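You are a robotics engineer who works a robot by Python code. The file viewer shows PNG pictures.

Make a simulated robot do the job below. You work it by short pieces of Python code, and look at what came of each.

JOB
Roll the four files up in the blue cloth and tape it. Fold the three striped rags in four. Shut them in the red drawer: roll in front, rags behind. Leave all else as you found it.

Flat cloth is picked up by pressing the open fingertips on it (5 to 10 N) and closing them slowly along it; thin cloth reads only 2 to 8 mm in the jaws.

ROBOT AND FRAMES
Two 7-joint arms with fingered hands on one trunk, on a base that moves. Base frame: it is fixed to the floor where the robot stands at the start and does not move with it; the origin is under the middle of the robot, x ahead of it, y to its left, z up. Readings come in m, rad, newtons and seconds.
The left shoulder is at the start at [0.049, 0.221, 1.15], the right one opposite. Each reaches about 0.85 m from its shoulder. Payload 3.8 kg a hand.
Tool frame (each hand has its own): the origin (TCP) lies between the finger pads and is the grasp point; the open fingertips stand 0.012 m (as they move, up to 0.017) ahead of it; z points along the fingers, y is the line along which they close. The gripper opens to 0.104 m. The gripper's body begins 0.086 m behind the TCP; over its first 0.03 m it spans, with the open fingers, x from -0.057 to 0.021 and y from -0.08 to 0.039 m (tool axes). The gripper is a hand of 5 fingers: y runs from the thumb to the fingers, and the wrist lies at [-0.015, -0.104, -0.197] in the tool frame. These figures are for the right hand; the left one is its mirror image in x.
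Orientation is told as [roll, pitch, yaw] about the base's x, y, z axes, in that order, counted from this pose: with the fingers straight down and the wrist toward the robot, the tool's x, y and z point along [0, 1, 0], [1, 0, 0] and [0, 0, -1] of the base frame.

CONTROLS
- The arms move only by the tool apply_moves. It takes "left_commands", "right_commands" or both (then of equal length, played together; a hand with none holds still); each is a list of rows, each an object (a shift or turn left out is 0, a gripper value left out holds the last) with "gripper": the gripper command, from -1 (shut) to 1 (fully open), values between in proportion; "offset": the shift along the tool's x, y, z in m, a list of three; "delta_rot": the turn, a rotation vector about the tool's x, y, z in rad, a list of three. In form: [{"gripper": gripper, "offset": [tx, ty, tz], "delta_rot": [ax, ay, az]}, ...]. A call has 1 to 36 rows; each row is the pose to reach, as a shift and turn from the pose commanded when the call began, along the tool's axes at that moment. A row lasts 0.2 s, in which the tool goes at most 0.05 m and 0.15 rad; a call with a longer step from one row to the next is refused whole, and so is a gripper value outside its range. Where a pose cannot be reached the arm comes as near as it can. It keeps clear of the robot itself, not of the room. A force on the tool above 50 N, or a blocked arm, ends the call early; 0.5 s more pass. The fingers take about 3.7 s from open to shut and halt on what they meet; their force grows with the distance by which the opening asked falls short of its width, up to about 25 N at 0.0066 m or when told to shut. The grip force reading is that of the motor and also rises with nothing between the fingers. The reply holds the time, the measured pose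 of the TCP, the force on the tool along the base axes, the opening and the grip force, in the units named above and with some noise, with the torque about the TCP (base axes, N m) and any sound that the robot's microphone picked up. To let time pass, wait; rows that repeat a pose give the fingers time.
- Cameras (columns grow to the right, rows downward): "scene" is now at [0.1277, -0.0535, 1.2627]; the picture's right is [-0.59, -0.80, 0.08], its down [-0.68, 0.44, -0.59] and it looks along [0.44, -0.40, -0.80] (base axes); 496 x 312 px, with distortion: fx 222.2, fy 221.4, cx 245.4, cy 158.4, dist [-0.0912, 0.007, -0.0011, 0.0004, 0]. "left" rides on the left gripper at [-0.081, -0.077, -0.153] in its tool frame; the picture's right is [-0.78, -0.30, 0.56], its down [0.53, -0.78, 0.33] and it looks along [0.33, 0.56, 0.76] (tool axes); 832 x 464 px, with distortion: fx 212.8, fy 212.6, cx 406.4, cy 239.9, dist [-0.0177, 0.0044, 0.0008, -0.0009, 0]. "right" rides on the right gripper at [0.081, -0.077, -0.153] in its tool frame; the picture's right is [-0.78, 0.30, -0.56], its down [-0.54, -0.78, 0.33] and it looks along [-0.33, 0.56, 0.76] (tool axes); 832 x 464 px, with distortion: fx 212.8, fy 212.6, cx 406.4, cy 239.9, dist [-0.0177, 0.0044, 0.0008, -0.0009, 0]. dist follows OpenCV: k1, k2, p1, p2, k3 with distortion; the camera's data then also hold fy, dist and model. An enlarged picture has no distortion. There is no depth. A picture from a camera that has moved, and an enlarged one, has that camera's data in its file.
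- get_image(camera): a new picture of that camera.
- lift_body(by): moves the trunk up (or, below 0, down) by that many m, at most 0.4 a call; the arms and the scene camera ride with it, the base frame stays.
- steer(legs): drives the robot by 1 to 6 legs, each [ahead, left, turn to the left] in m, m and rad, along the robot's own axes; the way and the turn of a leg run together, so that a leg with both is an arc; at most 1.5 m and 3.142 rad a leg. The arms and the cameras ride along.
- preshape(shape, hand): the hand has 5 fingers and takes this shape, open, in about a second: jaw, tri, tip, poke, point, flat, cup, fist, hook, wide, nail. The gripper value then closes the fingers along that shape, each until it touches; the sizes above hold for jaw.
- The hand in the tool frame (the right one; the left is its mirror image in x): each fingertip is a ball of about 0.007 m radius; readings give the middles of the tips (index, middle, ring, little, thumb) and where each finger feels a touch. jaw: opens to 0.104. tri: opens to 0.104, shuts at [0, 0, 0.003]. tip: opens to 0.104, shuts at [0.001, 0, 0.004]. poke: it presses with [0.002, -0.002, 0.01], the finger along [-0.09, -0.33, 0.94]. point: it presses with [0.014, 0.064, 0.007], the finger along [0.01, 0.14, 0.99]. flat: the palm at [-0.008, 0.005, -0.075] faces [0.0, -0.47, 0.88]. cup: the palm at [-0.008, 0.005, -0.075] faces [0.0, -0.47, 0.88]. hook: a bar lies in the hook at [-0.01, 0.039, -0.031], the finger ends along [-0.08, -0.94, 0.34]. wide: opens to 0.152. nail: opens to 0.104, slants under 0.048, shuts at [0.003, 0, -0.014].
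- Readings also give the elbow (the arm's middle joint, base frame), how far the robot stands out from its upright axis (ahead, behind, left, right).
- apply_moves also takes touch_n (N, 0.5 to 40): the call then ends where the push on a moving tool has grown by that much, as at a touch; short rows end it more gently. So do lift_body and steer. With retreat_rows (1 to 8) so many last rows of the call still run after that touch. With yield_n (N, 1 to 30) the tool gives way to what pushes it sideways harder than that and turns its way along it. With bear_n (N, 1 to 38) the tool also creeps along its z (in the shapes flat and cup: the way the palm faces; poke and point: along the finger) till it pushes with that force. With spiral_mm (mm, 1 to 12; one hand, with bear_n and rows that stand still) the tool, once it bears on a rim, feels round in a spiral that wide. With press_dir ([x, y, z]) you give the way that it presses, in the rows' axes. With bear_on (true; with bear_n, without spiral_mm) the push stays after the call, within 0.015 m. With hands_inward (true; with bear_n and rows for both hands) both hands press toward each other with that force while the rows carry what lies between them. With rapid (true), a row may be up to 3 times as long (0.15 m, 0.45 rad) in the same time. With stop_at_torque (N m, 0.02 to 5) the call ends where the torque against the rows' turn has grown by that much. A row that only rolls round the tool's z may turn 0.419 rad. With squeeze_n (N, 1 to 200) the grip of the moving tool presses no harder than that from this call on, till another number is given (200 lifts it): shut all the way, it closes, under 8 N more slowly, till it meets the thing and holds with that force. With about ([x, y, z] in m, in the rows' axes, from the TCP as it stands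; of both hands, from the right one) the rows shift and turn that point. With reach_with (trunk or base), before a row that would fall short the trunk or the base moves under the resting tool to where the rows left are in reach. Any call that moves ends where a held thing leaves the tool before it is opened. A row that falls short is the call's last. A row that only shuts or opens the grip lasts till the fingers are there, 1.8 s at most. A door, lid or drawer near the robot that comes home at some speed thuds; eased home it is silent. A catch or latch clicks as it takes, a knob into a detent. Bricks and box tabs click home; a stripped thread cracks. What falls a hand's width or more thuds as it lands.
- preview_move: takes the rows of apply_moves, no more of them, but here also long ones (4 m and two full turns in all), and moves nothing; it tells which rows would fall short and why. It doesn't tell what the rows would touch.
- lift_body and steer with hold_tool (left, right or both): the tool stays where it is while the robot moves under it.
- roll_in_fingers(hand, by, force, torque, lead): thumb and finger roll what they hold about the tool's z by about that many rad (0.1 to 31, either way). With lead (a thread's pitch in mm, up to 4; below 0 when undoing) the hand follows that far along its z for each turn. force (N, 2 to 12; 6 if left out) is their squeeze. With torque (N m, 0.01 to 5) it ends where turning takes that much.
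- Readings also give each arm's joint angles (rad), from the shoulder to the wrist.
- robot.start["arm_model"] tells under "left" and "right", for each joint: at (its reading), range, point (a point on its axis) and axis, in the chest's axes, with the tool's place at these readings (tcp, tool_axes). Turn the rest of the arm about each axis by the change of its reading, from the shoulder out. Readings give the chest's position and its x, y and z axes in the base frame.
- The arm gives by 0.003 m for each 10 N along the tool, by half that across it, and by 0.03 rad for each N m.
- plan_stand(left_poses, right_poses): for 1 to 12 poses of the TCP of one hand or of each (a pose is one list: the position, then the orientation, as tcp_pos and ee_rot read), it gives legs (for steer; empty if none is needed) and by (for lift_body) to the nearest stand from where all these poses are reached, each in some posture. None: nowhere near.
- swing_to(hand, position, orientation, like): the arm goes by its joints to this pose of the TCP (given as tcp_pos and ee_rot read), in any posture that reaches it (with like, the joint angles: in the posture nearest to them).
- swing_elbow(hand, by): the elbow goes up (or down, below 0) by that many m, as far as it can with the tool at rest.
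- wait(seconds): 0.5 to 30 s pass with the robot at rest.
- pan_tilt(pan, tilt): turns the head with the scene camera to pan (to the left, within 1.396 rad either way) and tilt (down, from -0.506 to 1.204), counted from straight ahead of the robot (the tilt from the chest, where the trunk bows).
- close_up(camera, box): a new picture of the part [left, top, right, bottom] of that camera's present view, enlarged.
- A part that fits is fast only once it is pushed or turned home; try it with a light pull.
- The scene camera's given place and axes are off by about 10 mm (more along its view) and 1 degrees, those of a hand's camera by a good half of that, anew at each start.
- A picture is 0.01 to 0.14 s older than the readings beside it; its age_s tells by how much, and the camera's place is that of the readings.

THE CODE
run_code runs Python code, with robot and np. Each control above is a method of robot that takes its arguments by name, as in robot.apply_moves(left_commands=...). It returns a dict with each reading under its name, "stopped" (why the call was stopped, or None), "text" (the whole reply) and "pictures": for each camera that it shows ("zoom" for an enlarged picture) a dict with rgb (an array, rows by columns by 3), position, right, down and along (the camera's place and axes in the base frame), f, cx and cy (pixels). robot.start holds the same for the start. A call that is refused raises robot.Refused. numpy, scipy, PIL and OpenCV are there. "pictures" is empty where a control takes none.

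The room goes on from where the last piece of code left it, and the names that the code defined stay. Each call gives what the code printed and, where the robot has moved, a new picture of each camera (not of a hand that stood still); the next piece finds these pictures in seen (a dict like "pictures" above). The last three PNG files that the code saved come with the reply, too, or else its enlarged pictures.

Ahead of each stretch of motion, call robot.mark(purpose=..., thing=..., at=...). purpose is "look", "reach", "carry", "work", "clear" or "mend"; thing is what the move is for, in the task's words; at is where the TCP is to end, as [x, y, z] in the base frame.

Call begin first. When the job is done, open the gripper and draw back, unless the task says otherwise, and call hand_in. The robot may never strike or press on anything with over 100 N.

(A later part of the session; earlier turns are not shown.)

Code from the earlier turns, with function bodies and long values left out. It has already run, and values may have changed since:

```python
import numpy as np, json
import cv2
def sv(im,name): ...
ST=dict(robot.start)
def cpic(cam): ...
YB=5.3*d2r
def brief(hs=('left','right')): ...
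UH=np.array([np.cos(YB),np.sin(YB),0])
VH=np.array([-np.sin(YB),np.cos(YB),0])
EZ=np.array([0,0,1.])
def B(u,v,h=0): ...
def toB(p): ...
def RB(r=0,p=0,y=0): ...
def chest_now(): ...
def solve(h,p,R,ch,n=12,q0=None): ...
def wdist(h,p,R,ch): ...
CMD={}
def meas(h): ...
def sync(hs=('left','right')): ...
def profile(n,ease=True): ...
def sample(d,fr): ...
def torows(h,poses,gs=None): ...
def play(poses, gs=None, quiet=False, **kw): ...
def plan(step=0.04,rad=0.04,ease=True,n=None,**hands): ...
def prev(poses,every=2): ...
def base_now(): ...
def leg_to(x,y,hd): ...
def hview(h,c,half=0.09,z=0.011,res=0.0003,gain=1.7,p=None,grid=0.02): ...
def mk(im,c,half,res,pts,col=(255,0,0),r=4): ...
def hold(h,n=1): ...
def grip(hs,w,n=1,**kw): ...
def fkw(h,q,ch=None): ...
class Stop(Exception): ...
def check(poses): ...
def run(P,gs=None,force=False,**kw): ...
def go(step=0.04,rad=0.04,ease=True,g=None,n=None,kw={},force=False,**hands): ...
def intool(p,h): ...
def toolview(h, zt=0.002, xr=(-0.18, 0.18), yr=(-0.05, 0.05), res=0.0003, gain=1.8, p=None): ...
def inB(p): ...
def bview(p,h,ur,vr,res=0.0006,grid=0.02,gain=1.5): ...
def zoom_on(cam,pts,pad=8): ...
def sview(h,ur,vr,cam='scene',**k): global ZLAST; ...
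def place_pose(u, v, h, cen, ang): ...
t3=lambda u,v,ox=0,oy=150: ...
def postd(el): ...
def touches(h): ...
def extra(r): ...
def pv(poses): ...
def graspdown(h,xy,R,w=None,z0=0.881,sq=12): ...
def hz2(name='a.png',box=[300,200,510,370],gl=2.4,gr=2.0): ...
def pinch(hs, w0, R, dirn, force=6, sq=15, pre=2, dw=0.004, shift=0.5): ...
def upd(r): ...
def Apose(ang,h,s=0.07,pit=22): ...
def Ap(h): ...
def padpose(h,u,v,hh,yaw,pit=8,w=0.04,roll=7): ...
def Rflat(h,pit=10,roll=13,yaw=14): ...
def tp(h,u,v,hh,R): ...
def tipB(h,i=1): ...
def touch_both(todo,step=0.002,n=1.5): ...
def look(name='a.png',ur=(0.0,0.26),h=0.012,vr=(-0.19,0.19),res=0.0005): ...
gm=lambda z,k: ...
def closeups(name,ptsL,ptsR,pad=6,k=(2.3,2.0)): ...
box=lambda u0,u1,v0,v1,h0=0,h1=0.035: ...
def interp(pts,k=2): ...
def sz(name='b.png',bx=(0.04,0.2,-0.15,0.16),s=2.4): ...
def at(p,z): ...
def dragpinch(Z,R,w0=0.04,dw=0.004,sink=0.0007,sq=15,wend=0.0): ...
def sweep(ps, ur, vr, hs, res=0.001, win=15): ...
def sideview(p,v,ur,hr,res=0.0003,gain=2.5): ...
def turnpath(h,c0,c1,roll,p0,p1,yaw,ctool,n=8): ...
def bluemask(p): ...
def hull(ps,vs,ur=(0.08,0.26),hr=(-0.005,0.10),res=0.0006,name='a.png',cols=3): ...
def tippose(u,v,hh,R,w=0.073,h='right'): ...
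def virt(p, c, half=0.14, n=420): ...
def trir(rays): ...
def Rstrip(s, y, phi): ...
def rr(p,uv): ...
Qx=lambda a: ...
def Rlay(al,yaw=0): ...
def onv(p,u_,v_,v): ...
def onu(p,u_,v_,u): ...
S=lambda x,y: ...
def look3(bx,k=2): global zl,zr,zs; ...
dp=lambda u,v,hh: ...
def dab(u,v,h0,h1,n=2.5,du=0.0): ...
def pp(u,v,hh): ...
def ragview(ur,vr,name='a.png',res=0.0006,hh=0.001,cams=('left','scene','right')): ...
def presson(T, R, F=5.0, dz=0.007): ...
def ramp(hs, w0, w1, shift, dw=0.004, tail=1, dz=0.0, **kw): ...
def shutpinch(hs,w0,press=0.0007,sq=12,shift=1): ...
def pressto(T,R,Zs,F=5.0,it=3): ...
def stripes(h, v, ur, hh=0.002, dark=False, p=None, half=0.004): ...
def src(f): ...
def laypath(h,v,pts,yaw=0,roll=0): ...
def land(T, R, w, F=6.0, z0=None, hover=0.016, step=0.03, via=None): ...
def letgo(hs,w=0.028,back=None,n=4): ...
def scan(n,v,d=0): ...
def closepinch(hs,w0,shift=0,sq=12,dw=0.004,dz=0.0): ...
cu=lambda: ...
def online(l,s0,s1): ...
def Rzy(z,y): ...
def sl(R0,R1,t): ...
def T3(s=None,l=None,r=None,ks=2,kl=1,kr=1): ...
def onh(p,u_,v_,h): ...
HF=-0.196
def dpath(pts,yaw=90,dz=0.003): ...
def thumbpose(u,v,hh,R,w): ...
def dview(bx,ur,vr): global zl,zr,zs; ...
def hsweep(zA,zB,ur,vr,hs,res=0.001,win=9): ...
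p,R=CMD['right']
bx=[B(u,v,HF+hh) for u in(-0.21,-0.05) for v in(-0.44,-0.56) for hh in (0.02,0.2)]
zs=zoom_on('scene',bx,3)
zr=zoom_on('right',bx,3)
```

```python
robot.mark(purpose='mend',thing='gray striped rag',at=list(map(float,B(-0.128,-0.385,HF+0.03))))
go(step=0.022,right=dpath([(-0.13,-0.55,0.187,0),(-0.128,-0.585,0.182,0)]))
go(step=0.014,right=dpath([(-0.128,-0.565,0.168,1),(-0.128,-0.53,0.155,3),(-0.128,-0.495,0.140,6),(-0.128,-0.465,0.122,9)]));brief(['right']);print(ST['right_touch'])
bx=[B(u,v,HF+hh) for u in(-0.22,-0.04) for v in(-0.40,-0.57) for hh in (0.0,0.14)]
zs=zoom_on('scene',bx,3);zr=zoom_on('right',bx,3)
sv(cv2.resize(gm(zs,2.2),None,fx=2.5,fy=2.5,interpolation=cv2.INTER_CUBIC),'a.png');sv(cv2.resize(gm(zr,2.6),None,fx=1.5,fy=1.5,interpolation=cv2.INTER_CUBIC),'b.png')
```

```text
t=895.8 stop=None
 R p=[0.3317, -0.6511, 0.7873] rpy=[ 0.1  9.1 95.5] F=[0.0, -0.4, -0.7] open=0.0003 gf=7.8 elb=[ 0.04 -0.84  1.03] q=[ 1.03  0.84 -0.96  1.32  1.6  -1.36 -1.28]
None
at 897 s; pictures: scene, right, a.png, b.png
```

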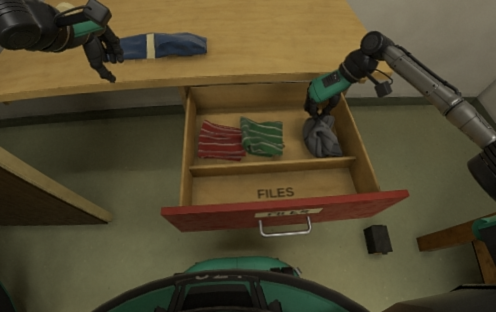

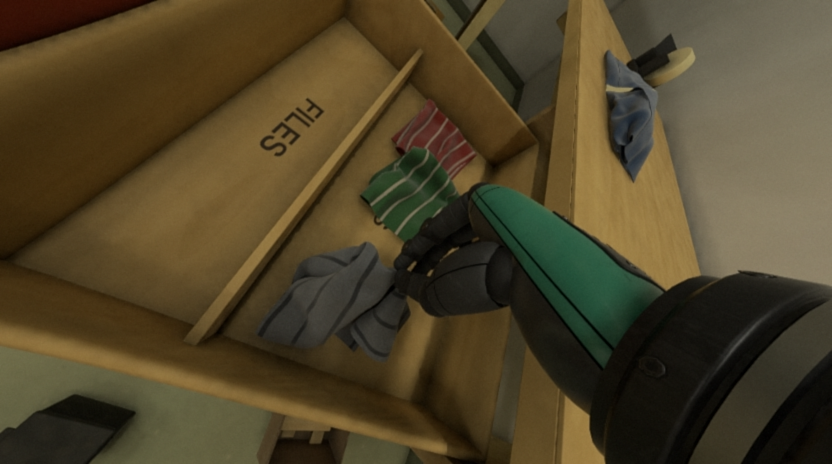

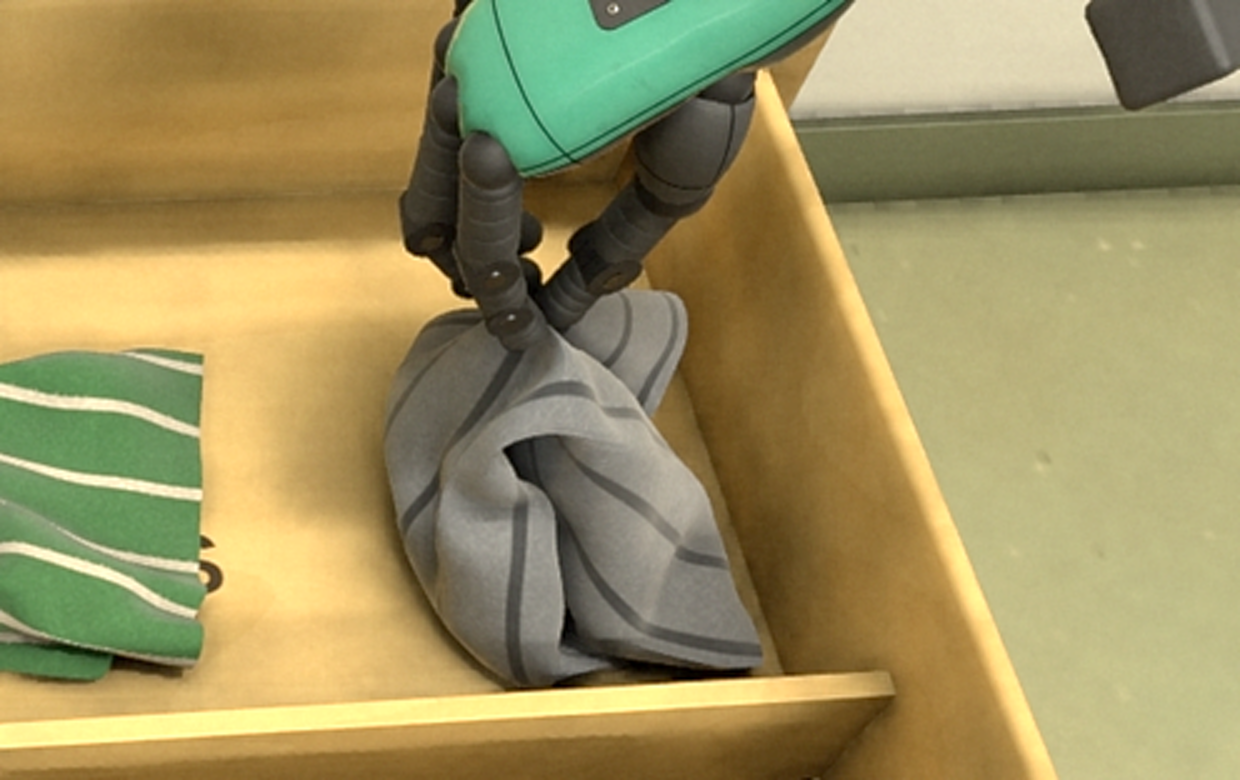

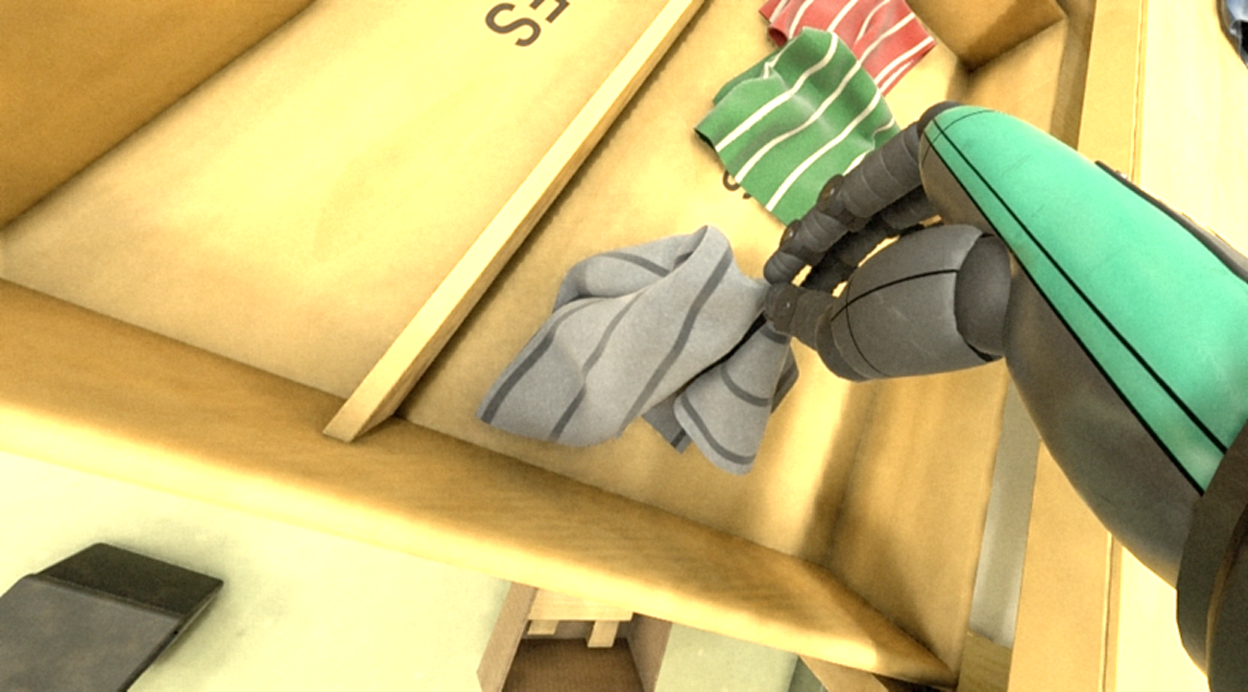

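```python
go(step=0.014,right=dpath([(-0.127,-0.435,0.107,13),(-0.126,-0.408,0.085,17),(-0.125,-0.388,0.06,21),(-0.125,-0.376,0.04,24)]));brief(['right']);print(ST['right_touch'])
bx=[B(u,v,HF+hh) for u in(-0.24,-0.02) for v in(-0.33,-0.57) for hh in (0.0,0.06)]
dview(bx,(-0.26,0.02),(-0.58,-0.30))
```

```text
t=899.7 stop=None
 R p=[0.3259, -0.5618, 0.7051] rpy=[ 0.  24.  95.3] F=[0.0, -0.3, -0.6] open=0.0005 gf=7.8 elb=[ 0.07 -0.76  1.  ] q=[ 1.07  0.55 -1.19  1.22  1.25 -1.26 -1.01]
None
at 900 s; pictures: scene, right, a.png, b.png, c.png
```

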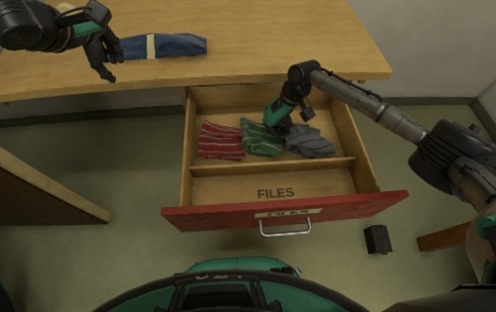

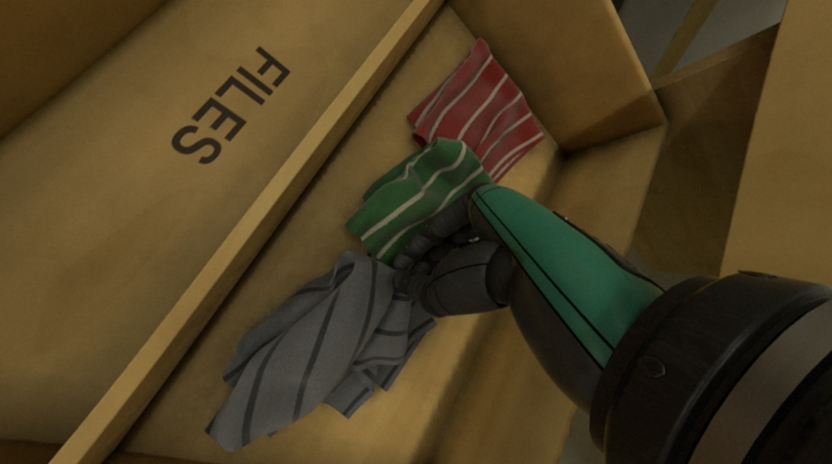

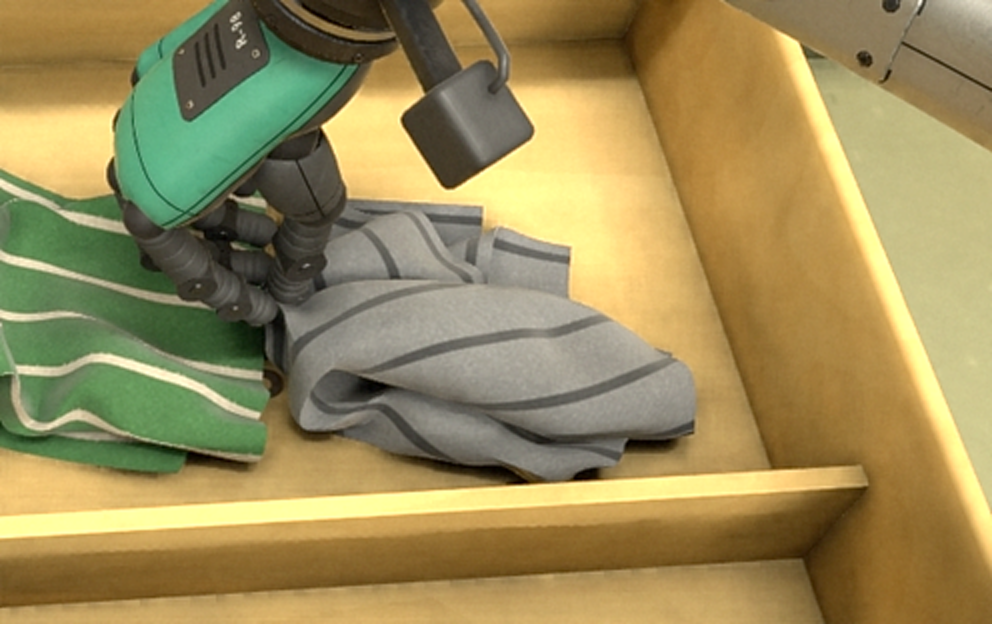

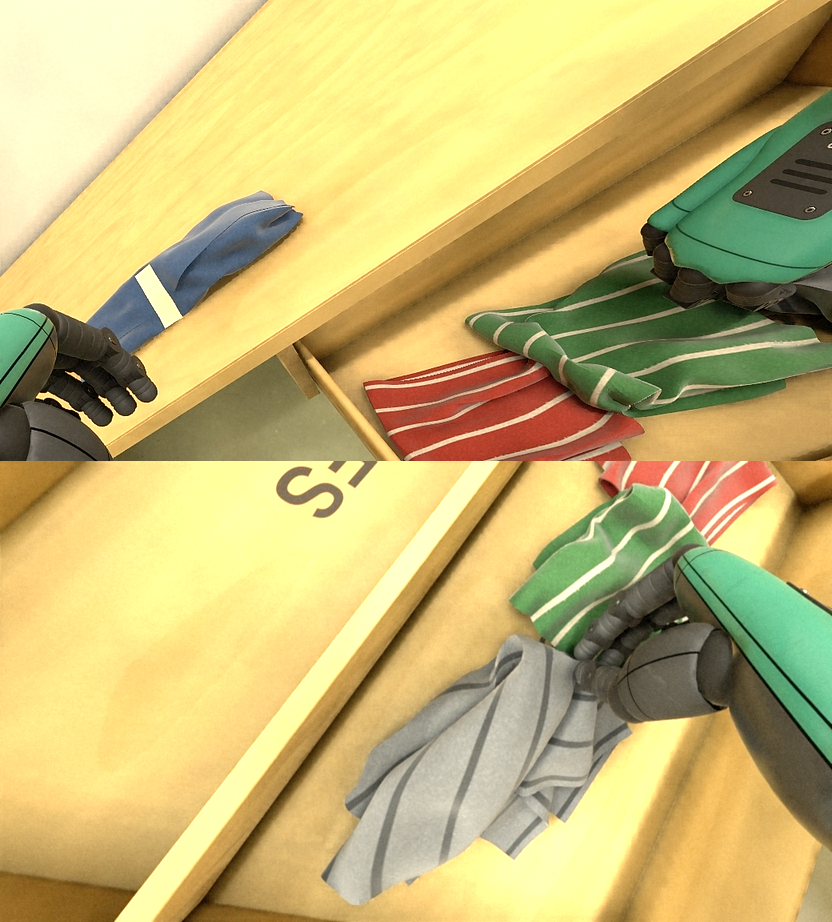

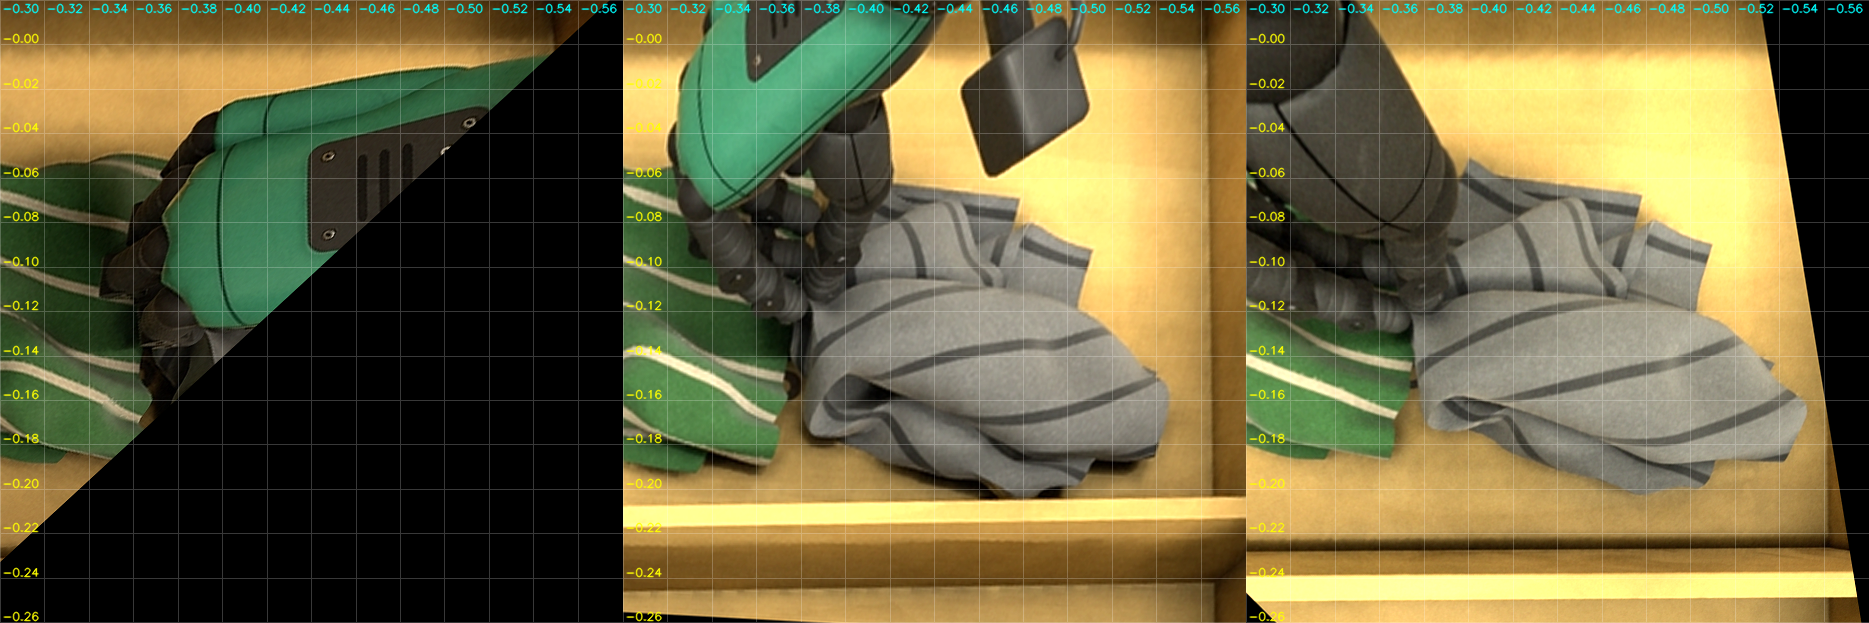

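```python
bx=[B(u,v,HF+hh) for u in(-0.2,-0.05) for v in(-0.38,-0.54) for hh in (0.0,0.03)]
zs=zoom_on('scene',bx,2);zr=zoom_on('right',bx,2)
sv(cv2.resize(gm(zs,2.4),None,fx=2.8,fy=2.8,interpolation=cv2.INTER_CUBIC),'a.png');sv(cv2.resize(gm(zr,3.0),None,fx=1.8,fy=1.8,interpolation=cv2.INTER_CUBIC),'b.png')
import linecache
ks=[k for k in linecache.cache if str(k).startswith('code')]
print(len(ks),ks[:3],ks[-3:])
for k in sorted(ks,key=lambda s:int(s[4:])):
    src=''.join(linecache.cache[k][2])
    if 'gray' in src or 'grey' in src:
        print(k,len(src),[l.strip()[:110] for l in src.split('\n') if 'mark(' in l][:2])
```

```text
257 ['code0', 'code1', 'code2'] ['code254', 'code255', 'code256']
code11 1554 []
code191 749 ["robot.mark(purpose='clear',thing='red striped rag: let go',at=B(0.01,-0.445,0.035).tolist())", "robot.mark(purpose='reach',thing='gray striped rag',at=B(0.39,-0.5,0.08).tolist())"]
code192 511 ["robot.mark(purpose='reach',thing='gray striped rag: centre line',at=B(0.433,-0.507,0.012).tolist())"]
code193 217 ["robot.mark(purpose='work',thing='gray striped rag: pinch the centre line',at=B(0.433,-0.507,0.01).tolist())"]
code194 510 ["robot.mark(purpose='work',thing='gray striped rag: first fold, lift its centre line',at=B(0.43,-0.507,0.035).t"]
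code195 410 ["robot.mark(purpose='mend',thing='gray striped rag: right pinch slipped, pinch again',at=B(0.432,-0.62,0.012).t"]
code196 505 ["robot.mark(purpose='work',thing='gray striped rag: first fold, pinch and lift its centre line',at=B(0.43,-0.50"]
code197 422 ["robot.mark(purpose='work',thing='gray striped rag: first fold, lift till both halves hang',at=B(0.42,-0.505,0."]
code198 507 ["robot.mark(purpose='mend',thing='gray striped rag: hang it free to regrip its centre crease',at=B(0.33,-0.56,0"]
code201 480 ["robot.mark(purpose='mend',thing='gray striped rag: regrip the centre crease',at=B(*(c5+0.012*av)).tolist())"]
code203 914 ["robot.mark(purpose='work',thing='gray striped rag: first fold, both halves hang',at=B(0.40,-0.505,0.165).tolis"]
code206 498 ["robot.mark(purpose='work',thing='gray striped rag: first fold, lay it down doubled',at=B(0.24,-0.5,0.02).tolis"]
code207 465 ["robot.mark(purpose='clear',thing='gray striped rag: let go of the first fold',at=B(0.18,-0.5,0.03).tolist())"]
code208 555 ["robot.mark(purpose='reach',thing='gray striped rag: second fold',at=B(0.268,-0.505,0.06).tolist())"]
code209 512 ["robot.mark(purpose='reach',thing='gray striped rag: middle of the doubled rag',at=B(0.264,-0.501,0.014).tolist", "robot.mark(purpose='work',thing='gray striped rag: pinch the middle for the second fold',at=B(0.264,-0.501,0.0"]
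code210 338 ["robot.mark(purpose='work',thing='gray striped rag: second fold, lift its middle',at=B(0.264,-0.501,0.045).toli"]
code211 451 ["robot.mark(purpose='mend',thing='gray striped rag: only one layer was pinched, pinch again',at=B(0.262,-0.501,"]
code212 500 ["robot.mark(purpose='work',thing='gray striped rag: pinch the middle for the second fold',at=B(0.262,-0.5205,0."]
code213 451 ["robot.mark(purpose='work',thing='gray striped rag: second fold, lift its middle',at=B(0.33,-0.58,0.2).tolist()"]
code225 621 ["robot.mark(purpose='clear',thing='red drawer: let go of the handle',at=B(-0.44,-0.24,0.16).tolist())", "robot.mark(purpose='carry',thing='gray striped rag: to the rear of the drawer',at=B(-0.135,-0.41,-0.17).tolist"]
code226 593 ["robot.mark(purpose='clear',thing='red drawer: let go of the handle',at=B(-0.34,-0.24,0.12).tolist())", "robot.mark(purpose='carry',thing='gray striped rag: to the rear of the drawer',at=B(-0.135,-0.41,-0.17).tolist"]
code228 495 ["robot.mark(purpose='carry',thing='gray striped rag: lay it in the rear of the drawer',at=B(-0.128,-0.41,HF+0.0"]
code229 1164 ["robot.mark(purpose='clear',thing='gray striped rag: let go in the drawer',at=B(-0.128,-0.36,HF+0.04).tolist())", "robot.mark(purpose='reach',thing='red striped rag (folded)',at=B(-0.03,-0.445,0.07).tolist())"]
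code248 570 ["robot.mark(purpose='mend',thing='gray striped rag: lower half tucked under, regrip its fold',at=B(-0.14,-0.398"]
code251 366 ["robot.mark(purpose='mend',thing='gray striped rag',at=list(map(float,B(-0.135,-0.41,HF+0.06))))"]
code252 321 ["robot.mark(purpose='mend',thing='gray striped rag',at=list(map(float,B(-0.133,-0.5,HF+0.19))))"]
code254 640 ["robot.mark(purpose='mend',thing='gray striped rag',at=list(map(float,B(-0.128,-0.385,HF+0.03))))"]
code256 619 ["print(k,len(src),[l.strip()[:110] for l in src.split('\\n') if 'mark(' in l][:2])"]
at 900 s; pictures: a.png, b.png
```

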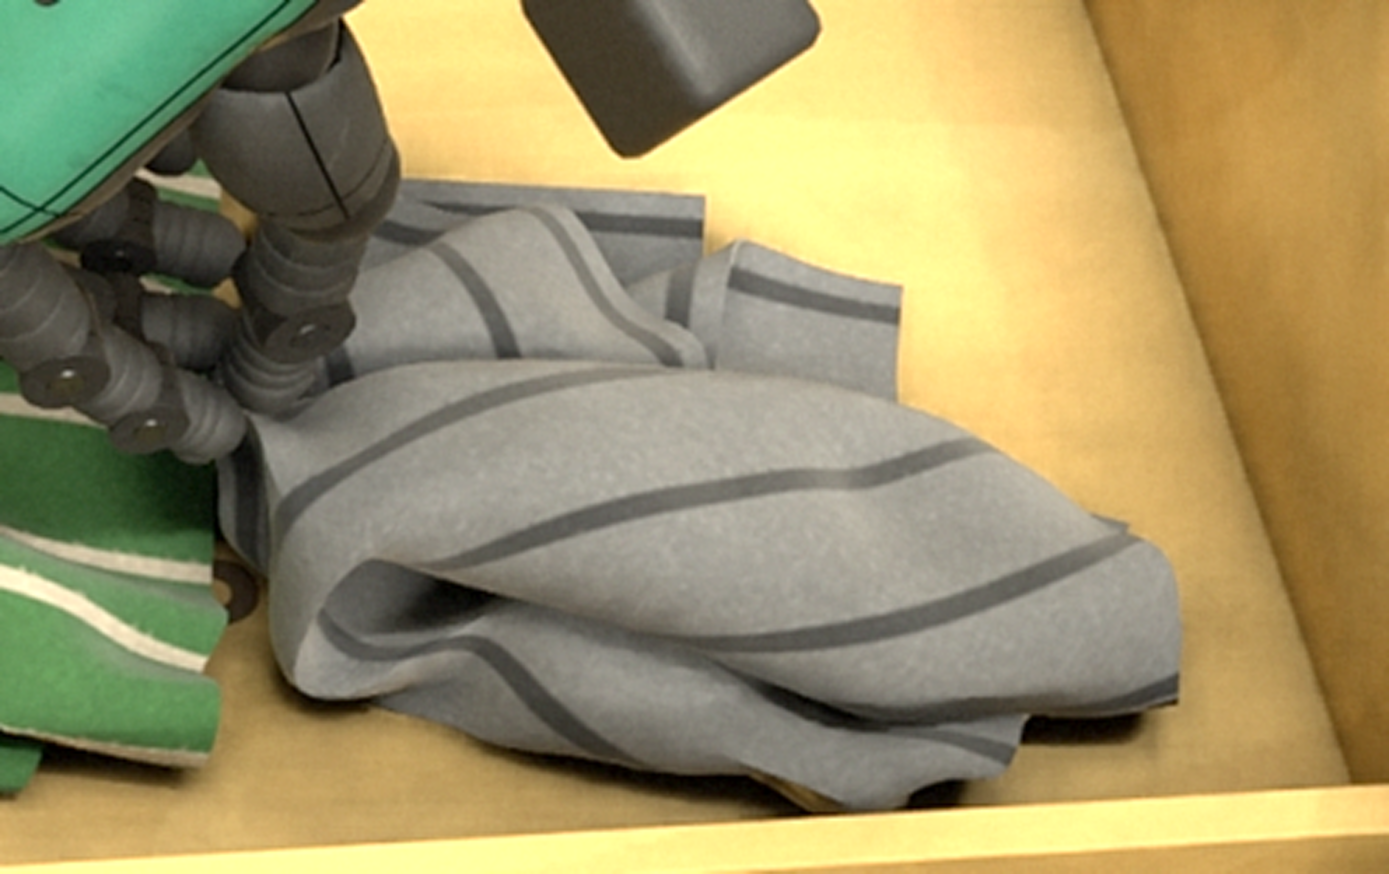

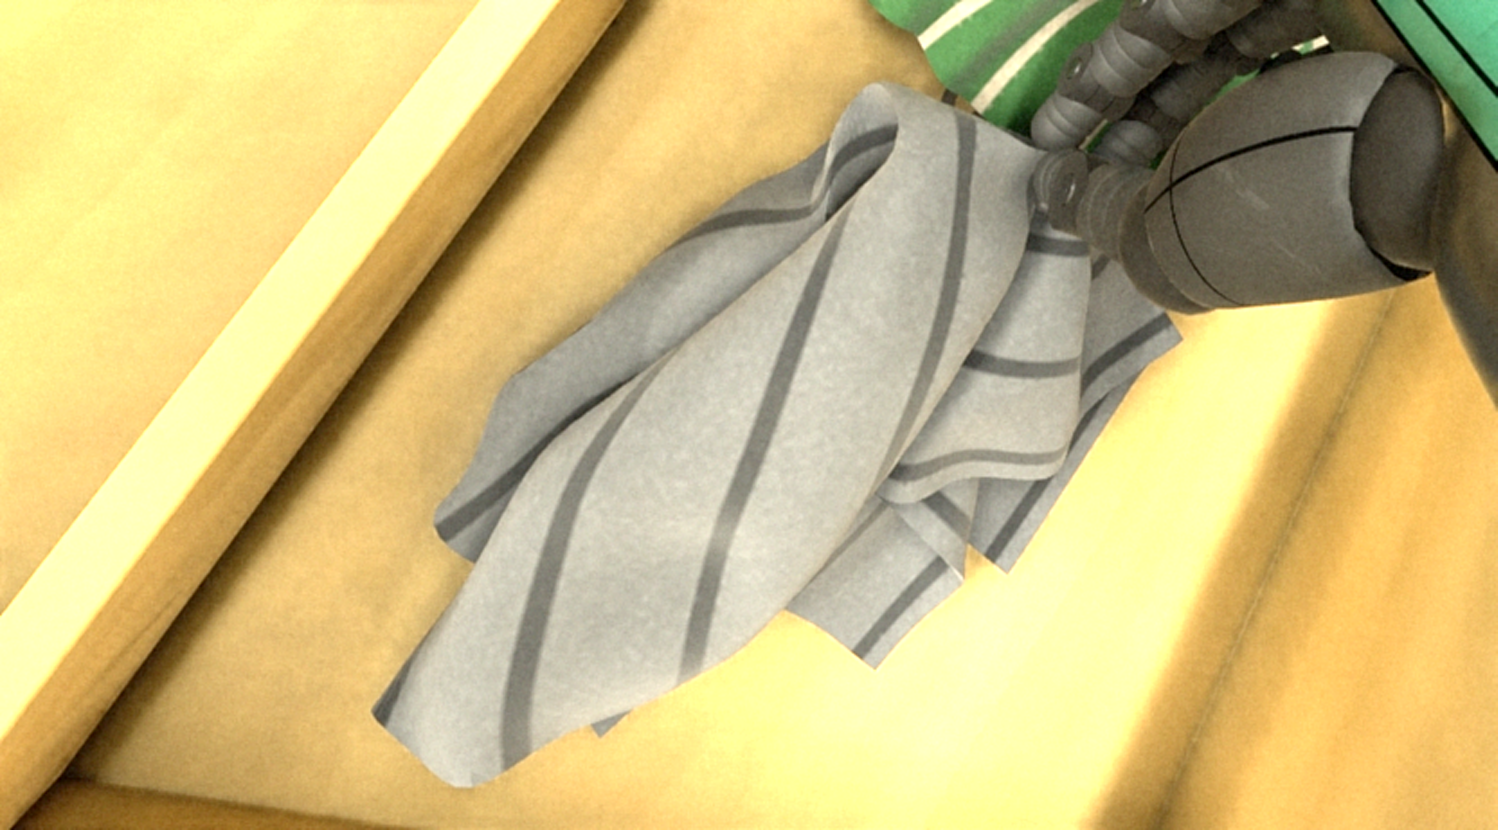

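```python
z=cpic('scene');print('bench right corner',onh(z,390,72,0),onh(z,345,2,0))
ch=chest_now();print(ch)
print([ (j['range']) for j in robot.start['arm_model']['right']['joints']] if 'joints' in robot.start['arm_model']['right'] else robot.start['arm_model']['right'])
```

```text
bench right corner [-0.0235 -0.6884  0.    ] [ 0.4063 -0.6862  0.    ]
(array([-0.2065, -0.4382,  1.1569]), array([[ 0.9847, -0.0933,  0.1471],
       [ 0.0923,  0.9956,  0.0138],
       [-0.1478,  0.    ,  0.989 ]]))
{'at': [0.45658, 2.51799, -1.1102, 2.41274, 0.89675, 0.05096, 1.04441], 'range': [[-1.15192, 2.96706], [-0.40143, 2.56563], [-2.56563, 2.56563], [0.03491, 2.51327], [-2.86234, 2.86234], [-2.00713, 2.00713], [-3.00197, 3.00197]], 'point': [[0.0397, -0.152, 0.0002], [0.0397, -0.221, 0.0003], [0.0084, -0.2721, 0.0641], [-0.0462, -0.413, 0.2049], [0.0327, -0.4457, 0.1371], [0.1858, -0.4566, -0.0247], [0.2246, -0.4568, -0.0637]], 'axis': [[0.0, -1.0, 0.0001], [-0.8975, 0.0, -0.4411], [-0.3581, -0.5838, 0.7286], [0.6895, 0.3609, 0.628], [0.6865, -0.0489, -0.7255], [0.6109, -0.5024, 0.6119], [0.7057, -0.0048, -0.7085]], 'slides': [False, False, False, False, False, False, False], 'tcp': [0.3163, -0.4426, -0.2058], 'tool_axes': [[0.0035, 1.0, -0.0033], [0.9905, -0.003, 0.1372], [0.1372, -0.0038, -0.9905]]}
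at 900 s; pictures: none, as the robot has not moved
```

```python
def chv(dv,du=0): return (ch[0]+VH*dv+UH*du,ch[1])
c2=chv(-0.156)
print('shoulders',toB(c2[0]+c2[1]@np.array([0.0397,0.221,0])),toB(c2[0]+c2[1]@np.array([0.0397,-0.221,0])))
def chk(h,u,v,hh,R,c=None):
    c=c or c2;s=solve(h,B(u,v,hh),R,c,n=4,q0=ST[h+'_joint angles'])
    print(h,(u,v,hh),round(wdist(h,B(u,v,hh),R,c),3),[(round(a,2),np.round(q,2).tolist()) for a,q,e in s[:1]])
chk('right',0.05,-0.56,0.19,RB(-28,0,85));chk('right',0.055,-0.445,0.122,RB(-28,9,85));chk('right',0.055,-0.356,0.03,RB(-28,20,85));chk('right',0.055,-0.356,0.03,RB(-25,10,75))
chk('left',0.0,-0.49,0.012,RB(0,-30,-20));chk('right',0.0,-0.47,0.012,RB(0,-30,0));chk('left',0.14,-0.24,0.13,RB(0,-25,0));chk('right',0.14,-0.47,0.13,RB(0,-25,0))
chk('right',0.0,-0.36,0.012,RB(-5,0,90));chk('right',0.0,-0.42,0.012,RB(-5,0,90));chk('right',0.0,-0.46,0.012,RB(-8,0,90))
for poses in ([list(B(0.03,-0.36,0.012))+[0,0,np.pi/2+YB]],):
    print(robot.plan_stand(right_poses=poses)['text'][:600])
```

```text
shoulders [-0.6044 -0.138   0.293 ] [-0.604 -0.58   0.293]
right (0.05, -0.56, 0.19) 0.576 [(0.69, [1.52, 0.54, -0.85, 0.97, 1.52, -1.32, -1.36])]
right (0.055, -0.445, 0.122) 0.578 [(0.75, [1.56, 0.35, -1.15, 0.96, 1.42, -1.14, -1.17])]
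right (0.055, -0.356, 0.03) 0.612 [(0.35, [1.49, -0.05, -1.14, 0.57, 1.11, -1.09, -1.17])]
right (0.055, -0.356, 0.03) 0.602 [(0.44, [1.43, 0.04, -1.1, 0.71, 1.11, -1.02, -0.93])]
left (0.0, -0.49, 0.012) 0.536 [(0.52, [1.52, 0.11, -1.8, 1.26, 0.16, -0.79, 1.6])]
right (0.0, -0.47, 0.012) 0.456 [(0.82, [0.7, 0.44, -0.72, 1.69, -0.15, -0.96, 0.9])]
left (0.14, -0.24, 0.13) 0.574 [(0.77, [1.75, 0.37, -1.72, 0.99, 0.75, -0.7, 1.11])]
right (0.14, -0.47, 0.13) 0.575 [(0.65, [1.35, 0.25, -0.91, 0.98, 0.32, -0.89, 0.7])]
right (0.0, -0.36, 0.012) 0.618 [(0.39, [1.45, -0.0, -0.97, 0.43, 1.52, -1.28, -1.34])]
right (0.0, -0.42, 0.012) 0.61 [(0.56, [1.4, 0.17, -0.97, 0.6, 1.55, -1.33, -1.34])]
right (0.0, -0.46, 0.012) 0.598 [(0.69, [1.35, 0.31, -0.96, 0.76, 1.56, -1.32, -1.35])]
legs: [[0.0, -0.075, 0.0], [0.0, 0.0, 0.524]]
by: -0.2
at 900 s; pictures: scene
```

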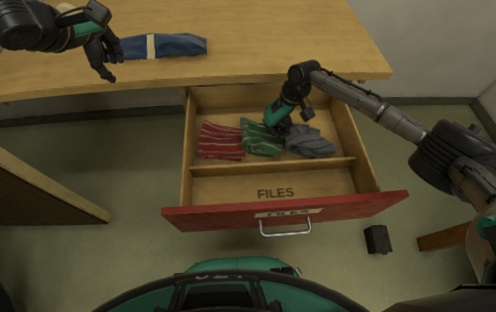

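```python
robot.mark(purpose='mend',thing='gray striped rag: crumpled in the drawer, take it back to the bench',at=B(0.05,-0.61,0.19).tolist())
r=go(step=0.026,rad=0.02,right=dpath([(-0.127,-0.41,0.09,15),(-0.13,-0.44,0.17,4)])+[(B(-0.125,-0.45,0.08),RB(-8,0,88)),(B(-0.07,-0.45,0.185),RB(-18,0,85)),(B(0.02,-0.452,0.195),RB(-27,0,85))])
brief(['right'])
tg=B(-0.666,-0.36,0)
r=upd(robot.steer(legs=[leg_to(tg[0],tg[1],YB)]));extra(r);sync();brief()
print(toB(np.r_[base_now()[:2],0]),base_now(),toB(meas('left')[0]),toB(meas('right')[0]))
bx=[B(u,v,hh) for u in(-0.06,0.12) for v in(-0.52,-0.68) for hh in (0.0,0.2)]
look3(bx)
```

```text
t=904.9 stop=None
 R p=[0.4769, -0.6241, 1.0525] rpy=[-27.1   0.4  90.4] F=[-0.2, 0.1, -0.6] open=0.0005 gf=8.4 elb=[ 0.09 -0.8   1.12] q=[ 1.47  0.69 -0.81  1.11  1.57 -1.38 -1.35]
t=907.2 stop=None
 L p=[0.3006, -0.3232, 0.969] rpy=[-0.2 -6.1  4. ] F=[-0.3, -0.3, 0.7] open=0.0408 gf=0.0 elb=[-0.08 -0.1   1.17] q=[ 1.89  1.19 -1.76  2.09  0.98 -1.07  1.06]
 R p=[0.4889, -0.7844, 1.0519] rpy=[-27.1   0.   90.1] F=[-0.2, -0.2, -0.6] open=0.0005 gf=7.6 elb=[ 0.11 -0.95  1.12] q=[ 1.49  0.65 -0.82  1.02  1.57 -1.38 -1.39]
[-0.6627 -0.3573 -0.858 ] [-0.2114 -0.5936  0.088 ] [-0.128  -0.1354  0.111 ] [ 0.0169 -0.612   0.1939]
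at 910 s; pictures: scene, right, left, a.png, b.png
```

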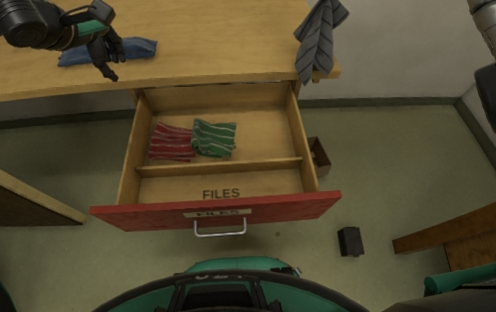

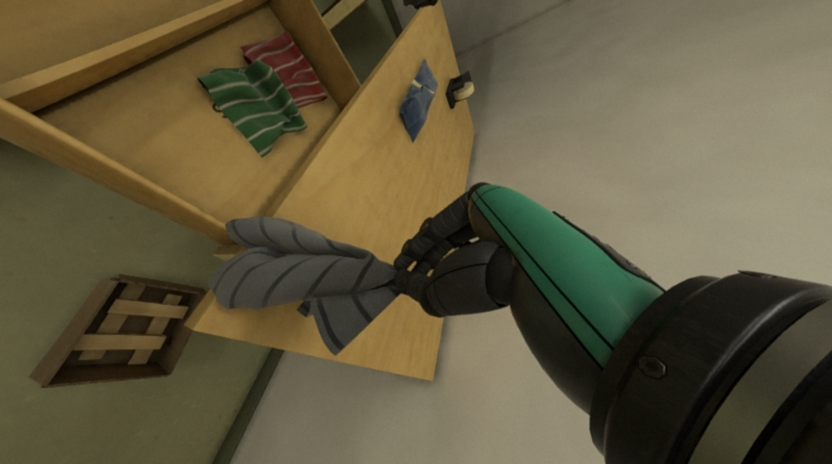

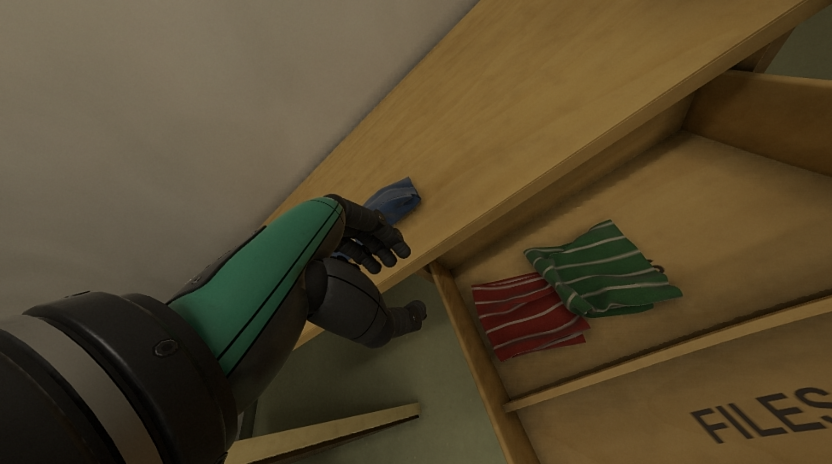

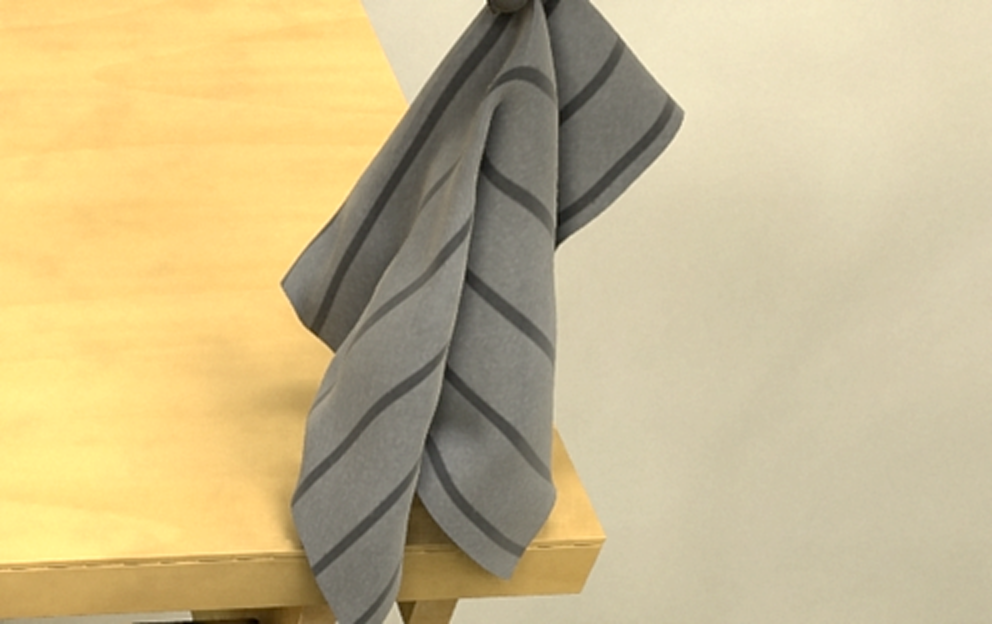

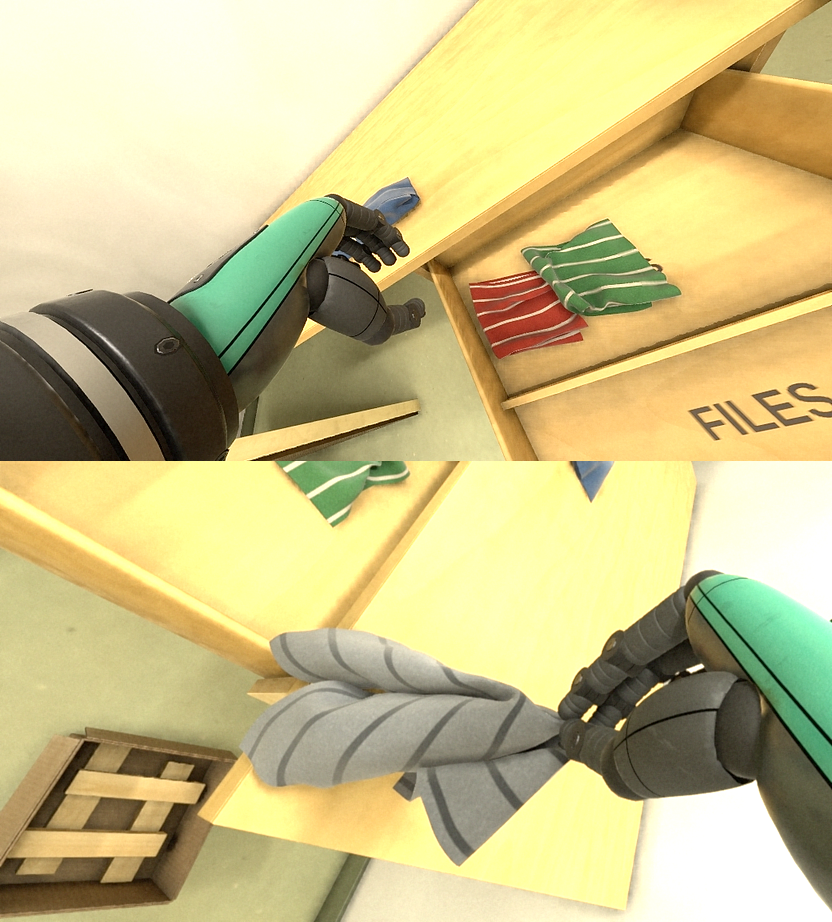

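```python
robot.mark(purpose='look',thing='gray striped rag',at=list(map(float,meas('right')[0])))
r=robot.pan_tilt(pan=-0.15,tilt=0.62);upd(r)
bx=[B(u,v,hh) for u in(-0.06,0.09) for v in(-0.54,-0.68) for hh in (-0.06,0.21)]
zs=zoom_on('scene',bx,2);zr=zoom_on('right',bx,2)
sv(cv2.resize(gm(zs,2.2),None,fx=2.8,fy=2.8,interpolation=cv2.INTER_CUBIC),'a.png');sv(cv2.resize(gm(zr,2.8),None,fx=1.8,fy=1.8,interpolation=cv2.INTER_CUBIC),'b.png')
```

```text
at 911 s; pictures: scene, a.png, b.png
```

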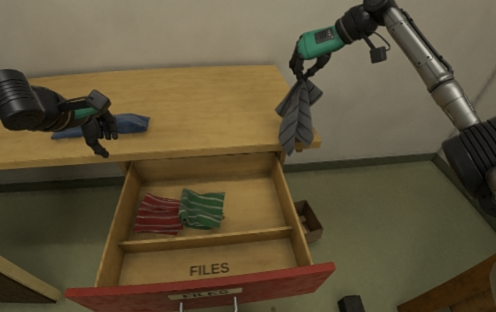

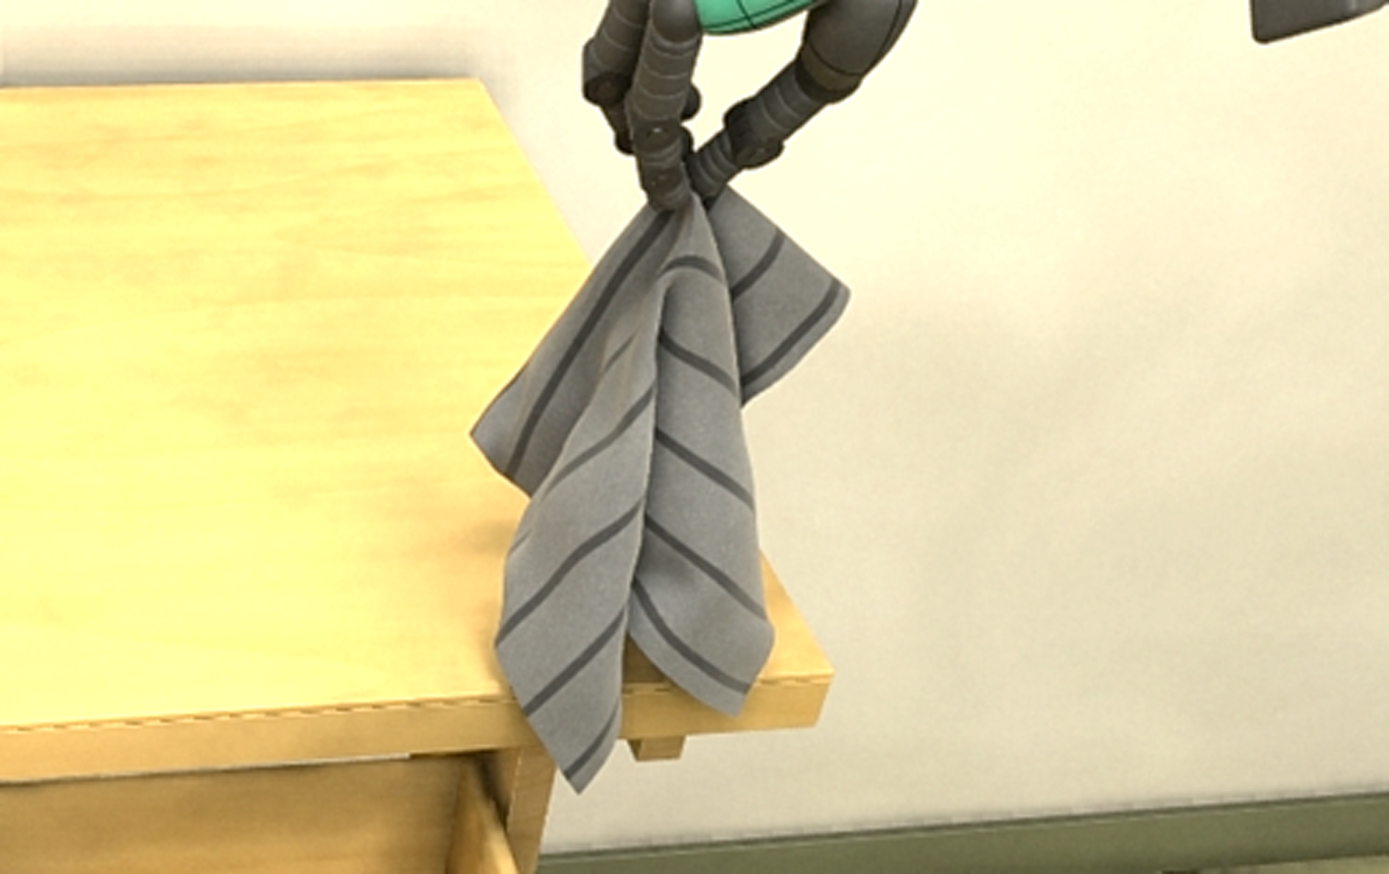

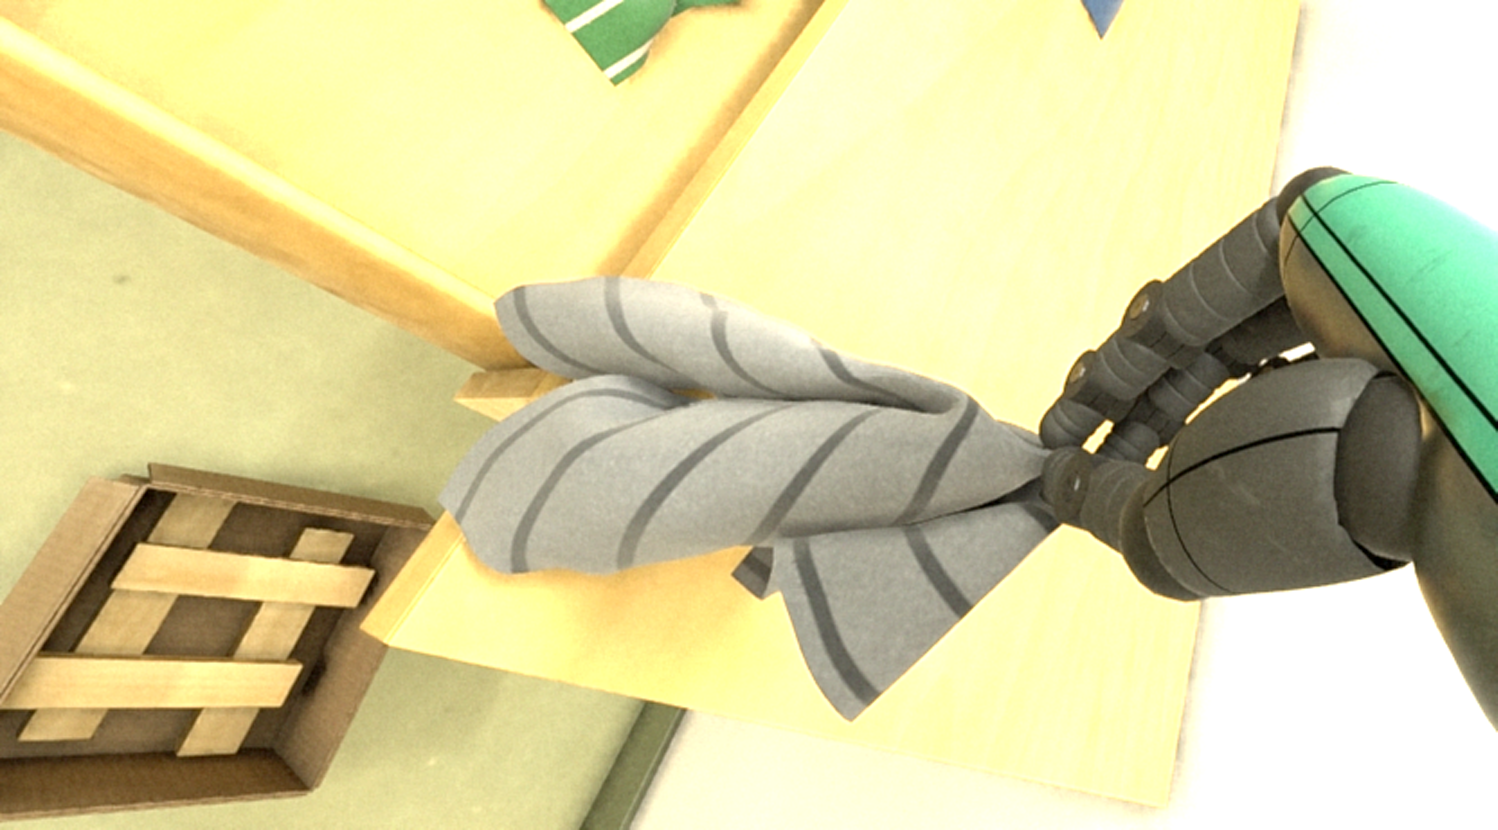

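```python
print('L tip',T3(s=(580,792),r=(497,303),ks=2.8,kr=1.8))
print('R tip',T3(s=(738,715),r=(440,500),ks=2.8,kr=1.8))
print('far mid',T3(s=(850,292),r=(850,720),ks=2.8,kr=1.8))
ch=chest_now();c2=ch
for a in [(0.04,-0.53,0.25,RB(-25,-5,75)),(0.10,-0.48,0.22,RB(-25,-15,60)),(0.145,-0.47,0.15,RB(-22,-24,45)),(0.165,-0.47,0.09,RB(-18,-30,35)),(0.165,-0.47,0.045,RB(-15,-30,30))]:
    chk('right',*a,c=ch)
```

```text
L tip (array([-0.0543, -0.5893, -0.0298]), [0.0013, 0.0013])
R tip (array([-0.0345, -0.6574, -0.0117]), [0.0008, 0.0008])
far mid (array([ 0.0217, -0.681 ,  0.1436]), [0.0018, 0.0018])
right (0.04, -0.53, 0.25) 0.577 [(0.71, [1.62, 0.49, -0.86, 0.97, 1.47, -1.3, -1.07])]
right (0.1, -0.48, 0.22) 0.588 [(0.82, [1.68, 0.42, -1.2, 0.86, 1.57, -0.86, -0.8])]
right (0.145, -0.47, 0.15) 0.599 [(0.67, [1.46, 0.26, -0.93, 0.74, 1.14, -0.63, -0.57])]
right (0.165, -0.47, 0.09) 0.611 [(0.55, [1.39, 0.18, -0.96, 0.59, 1.07, -0.38, -0.42])]
right (0.165, -0.47, 0.045) 0.618 [(0.41, [1.35, 0.11, -0.91, 0.45, 1.04, -0.3, -0.43])]
at 911 s; pictures: none, as the robot has not moved
```

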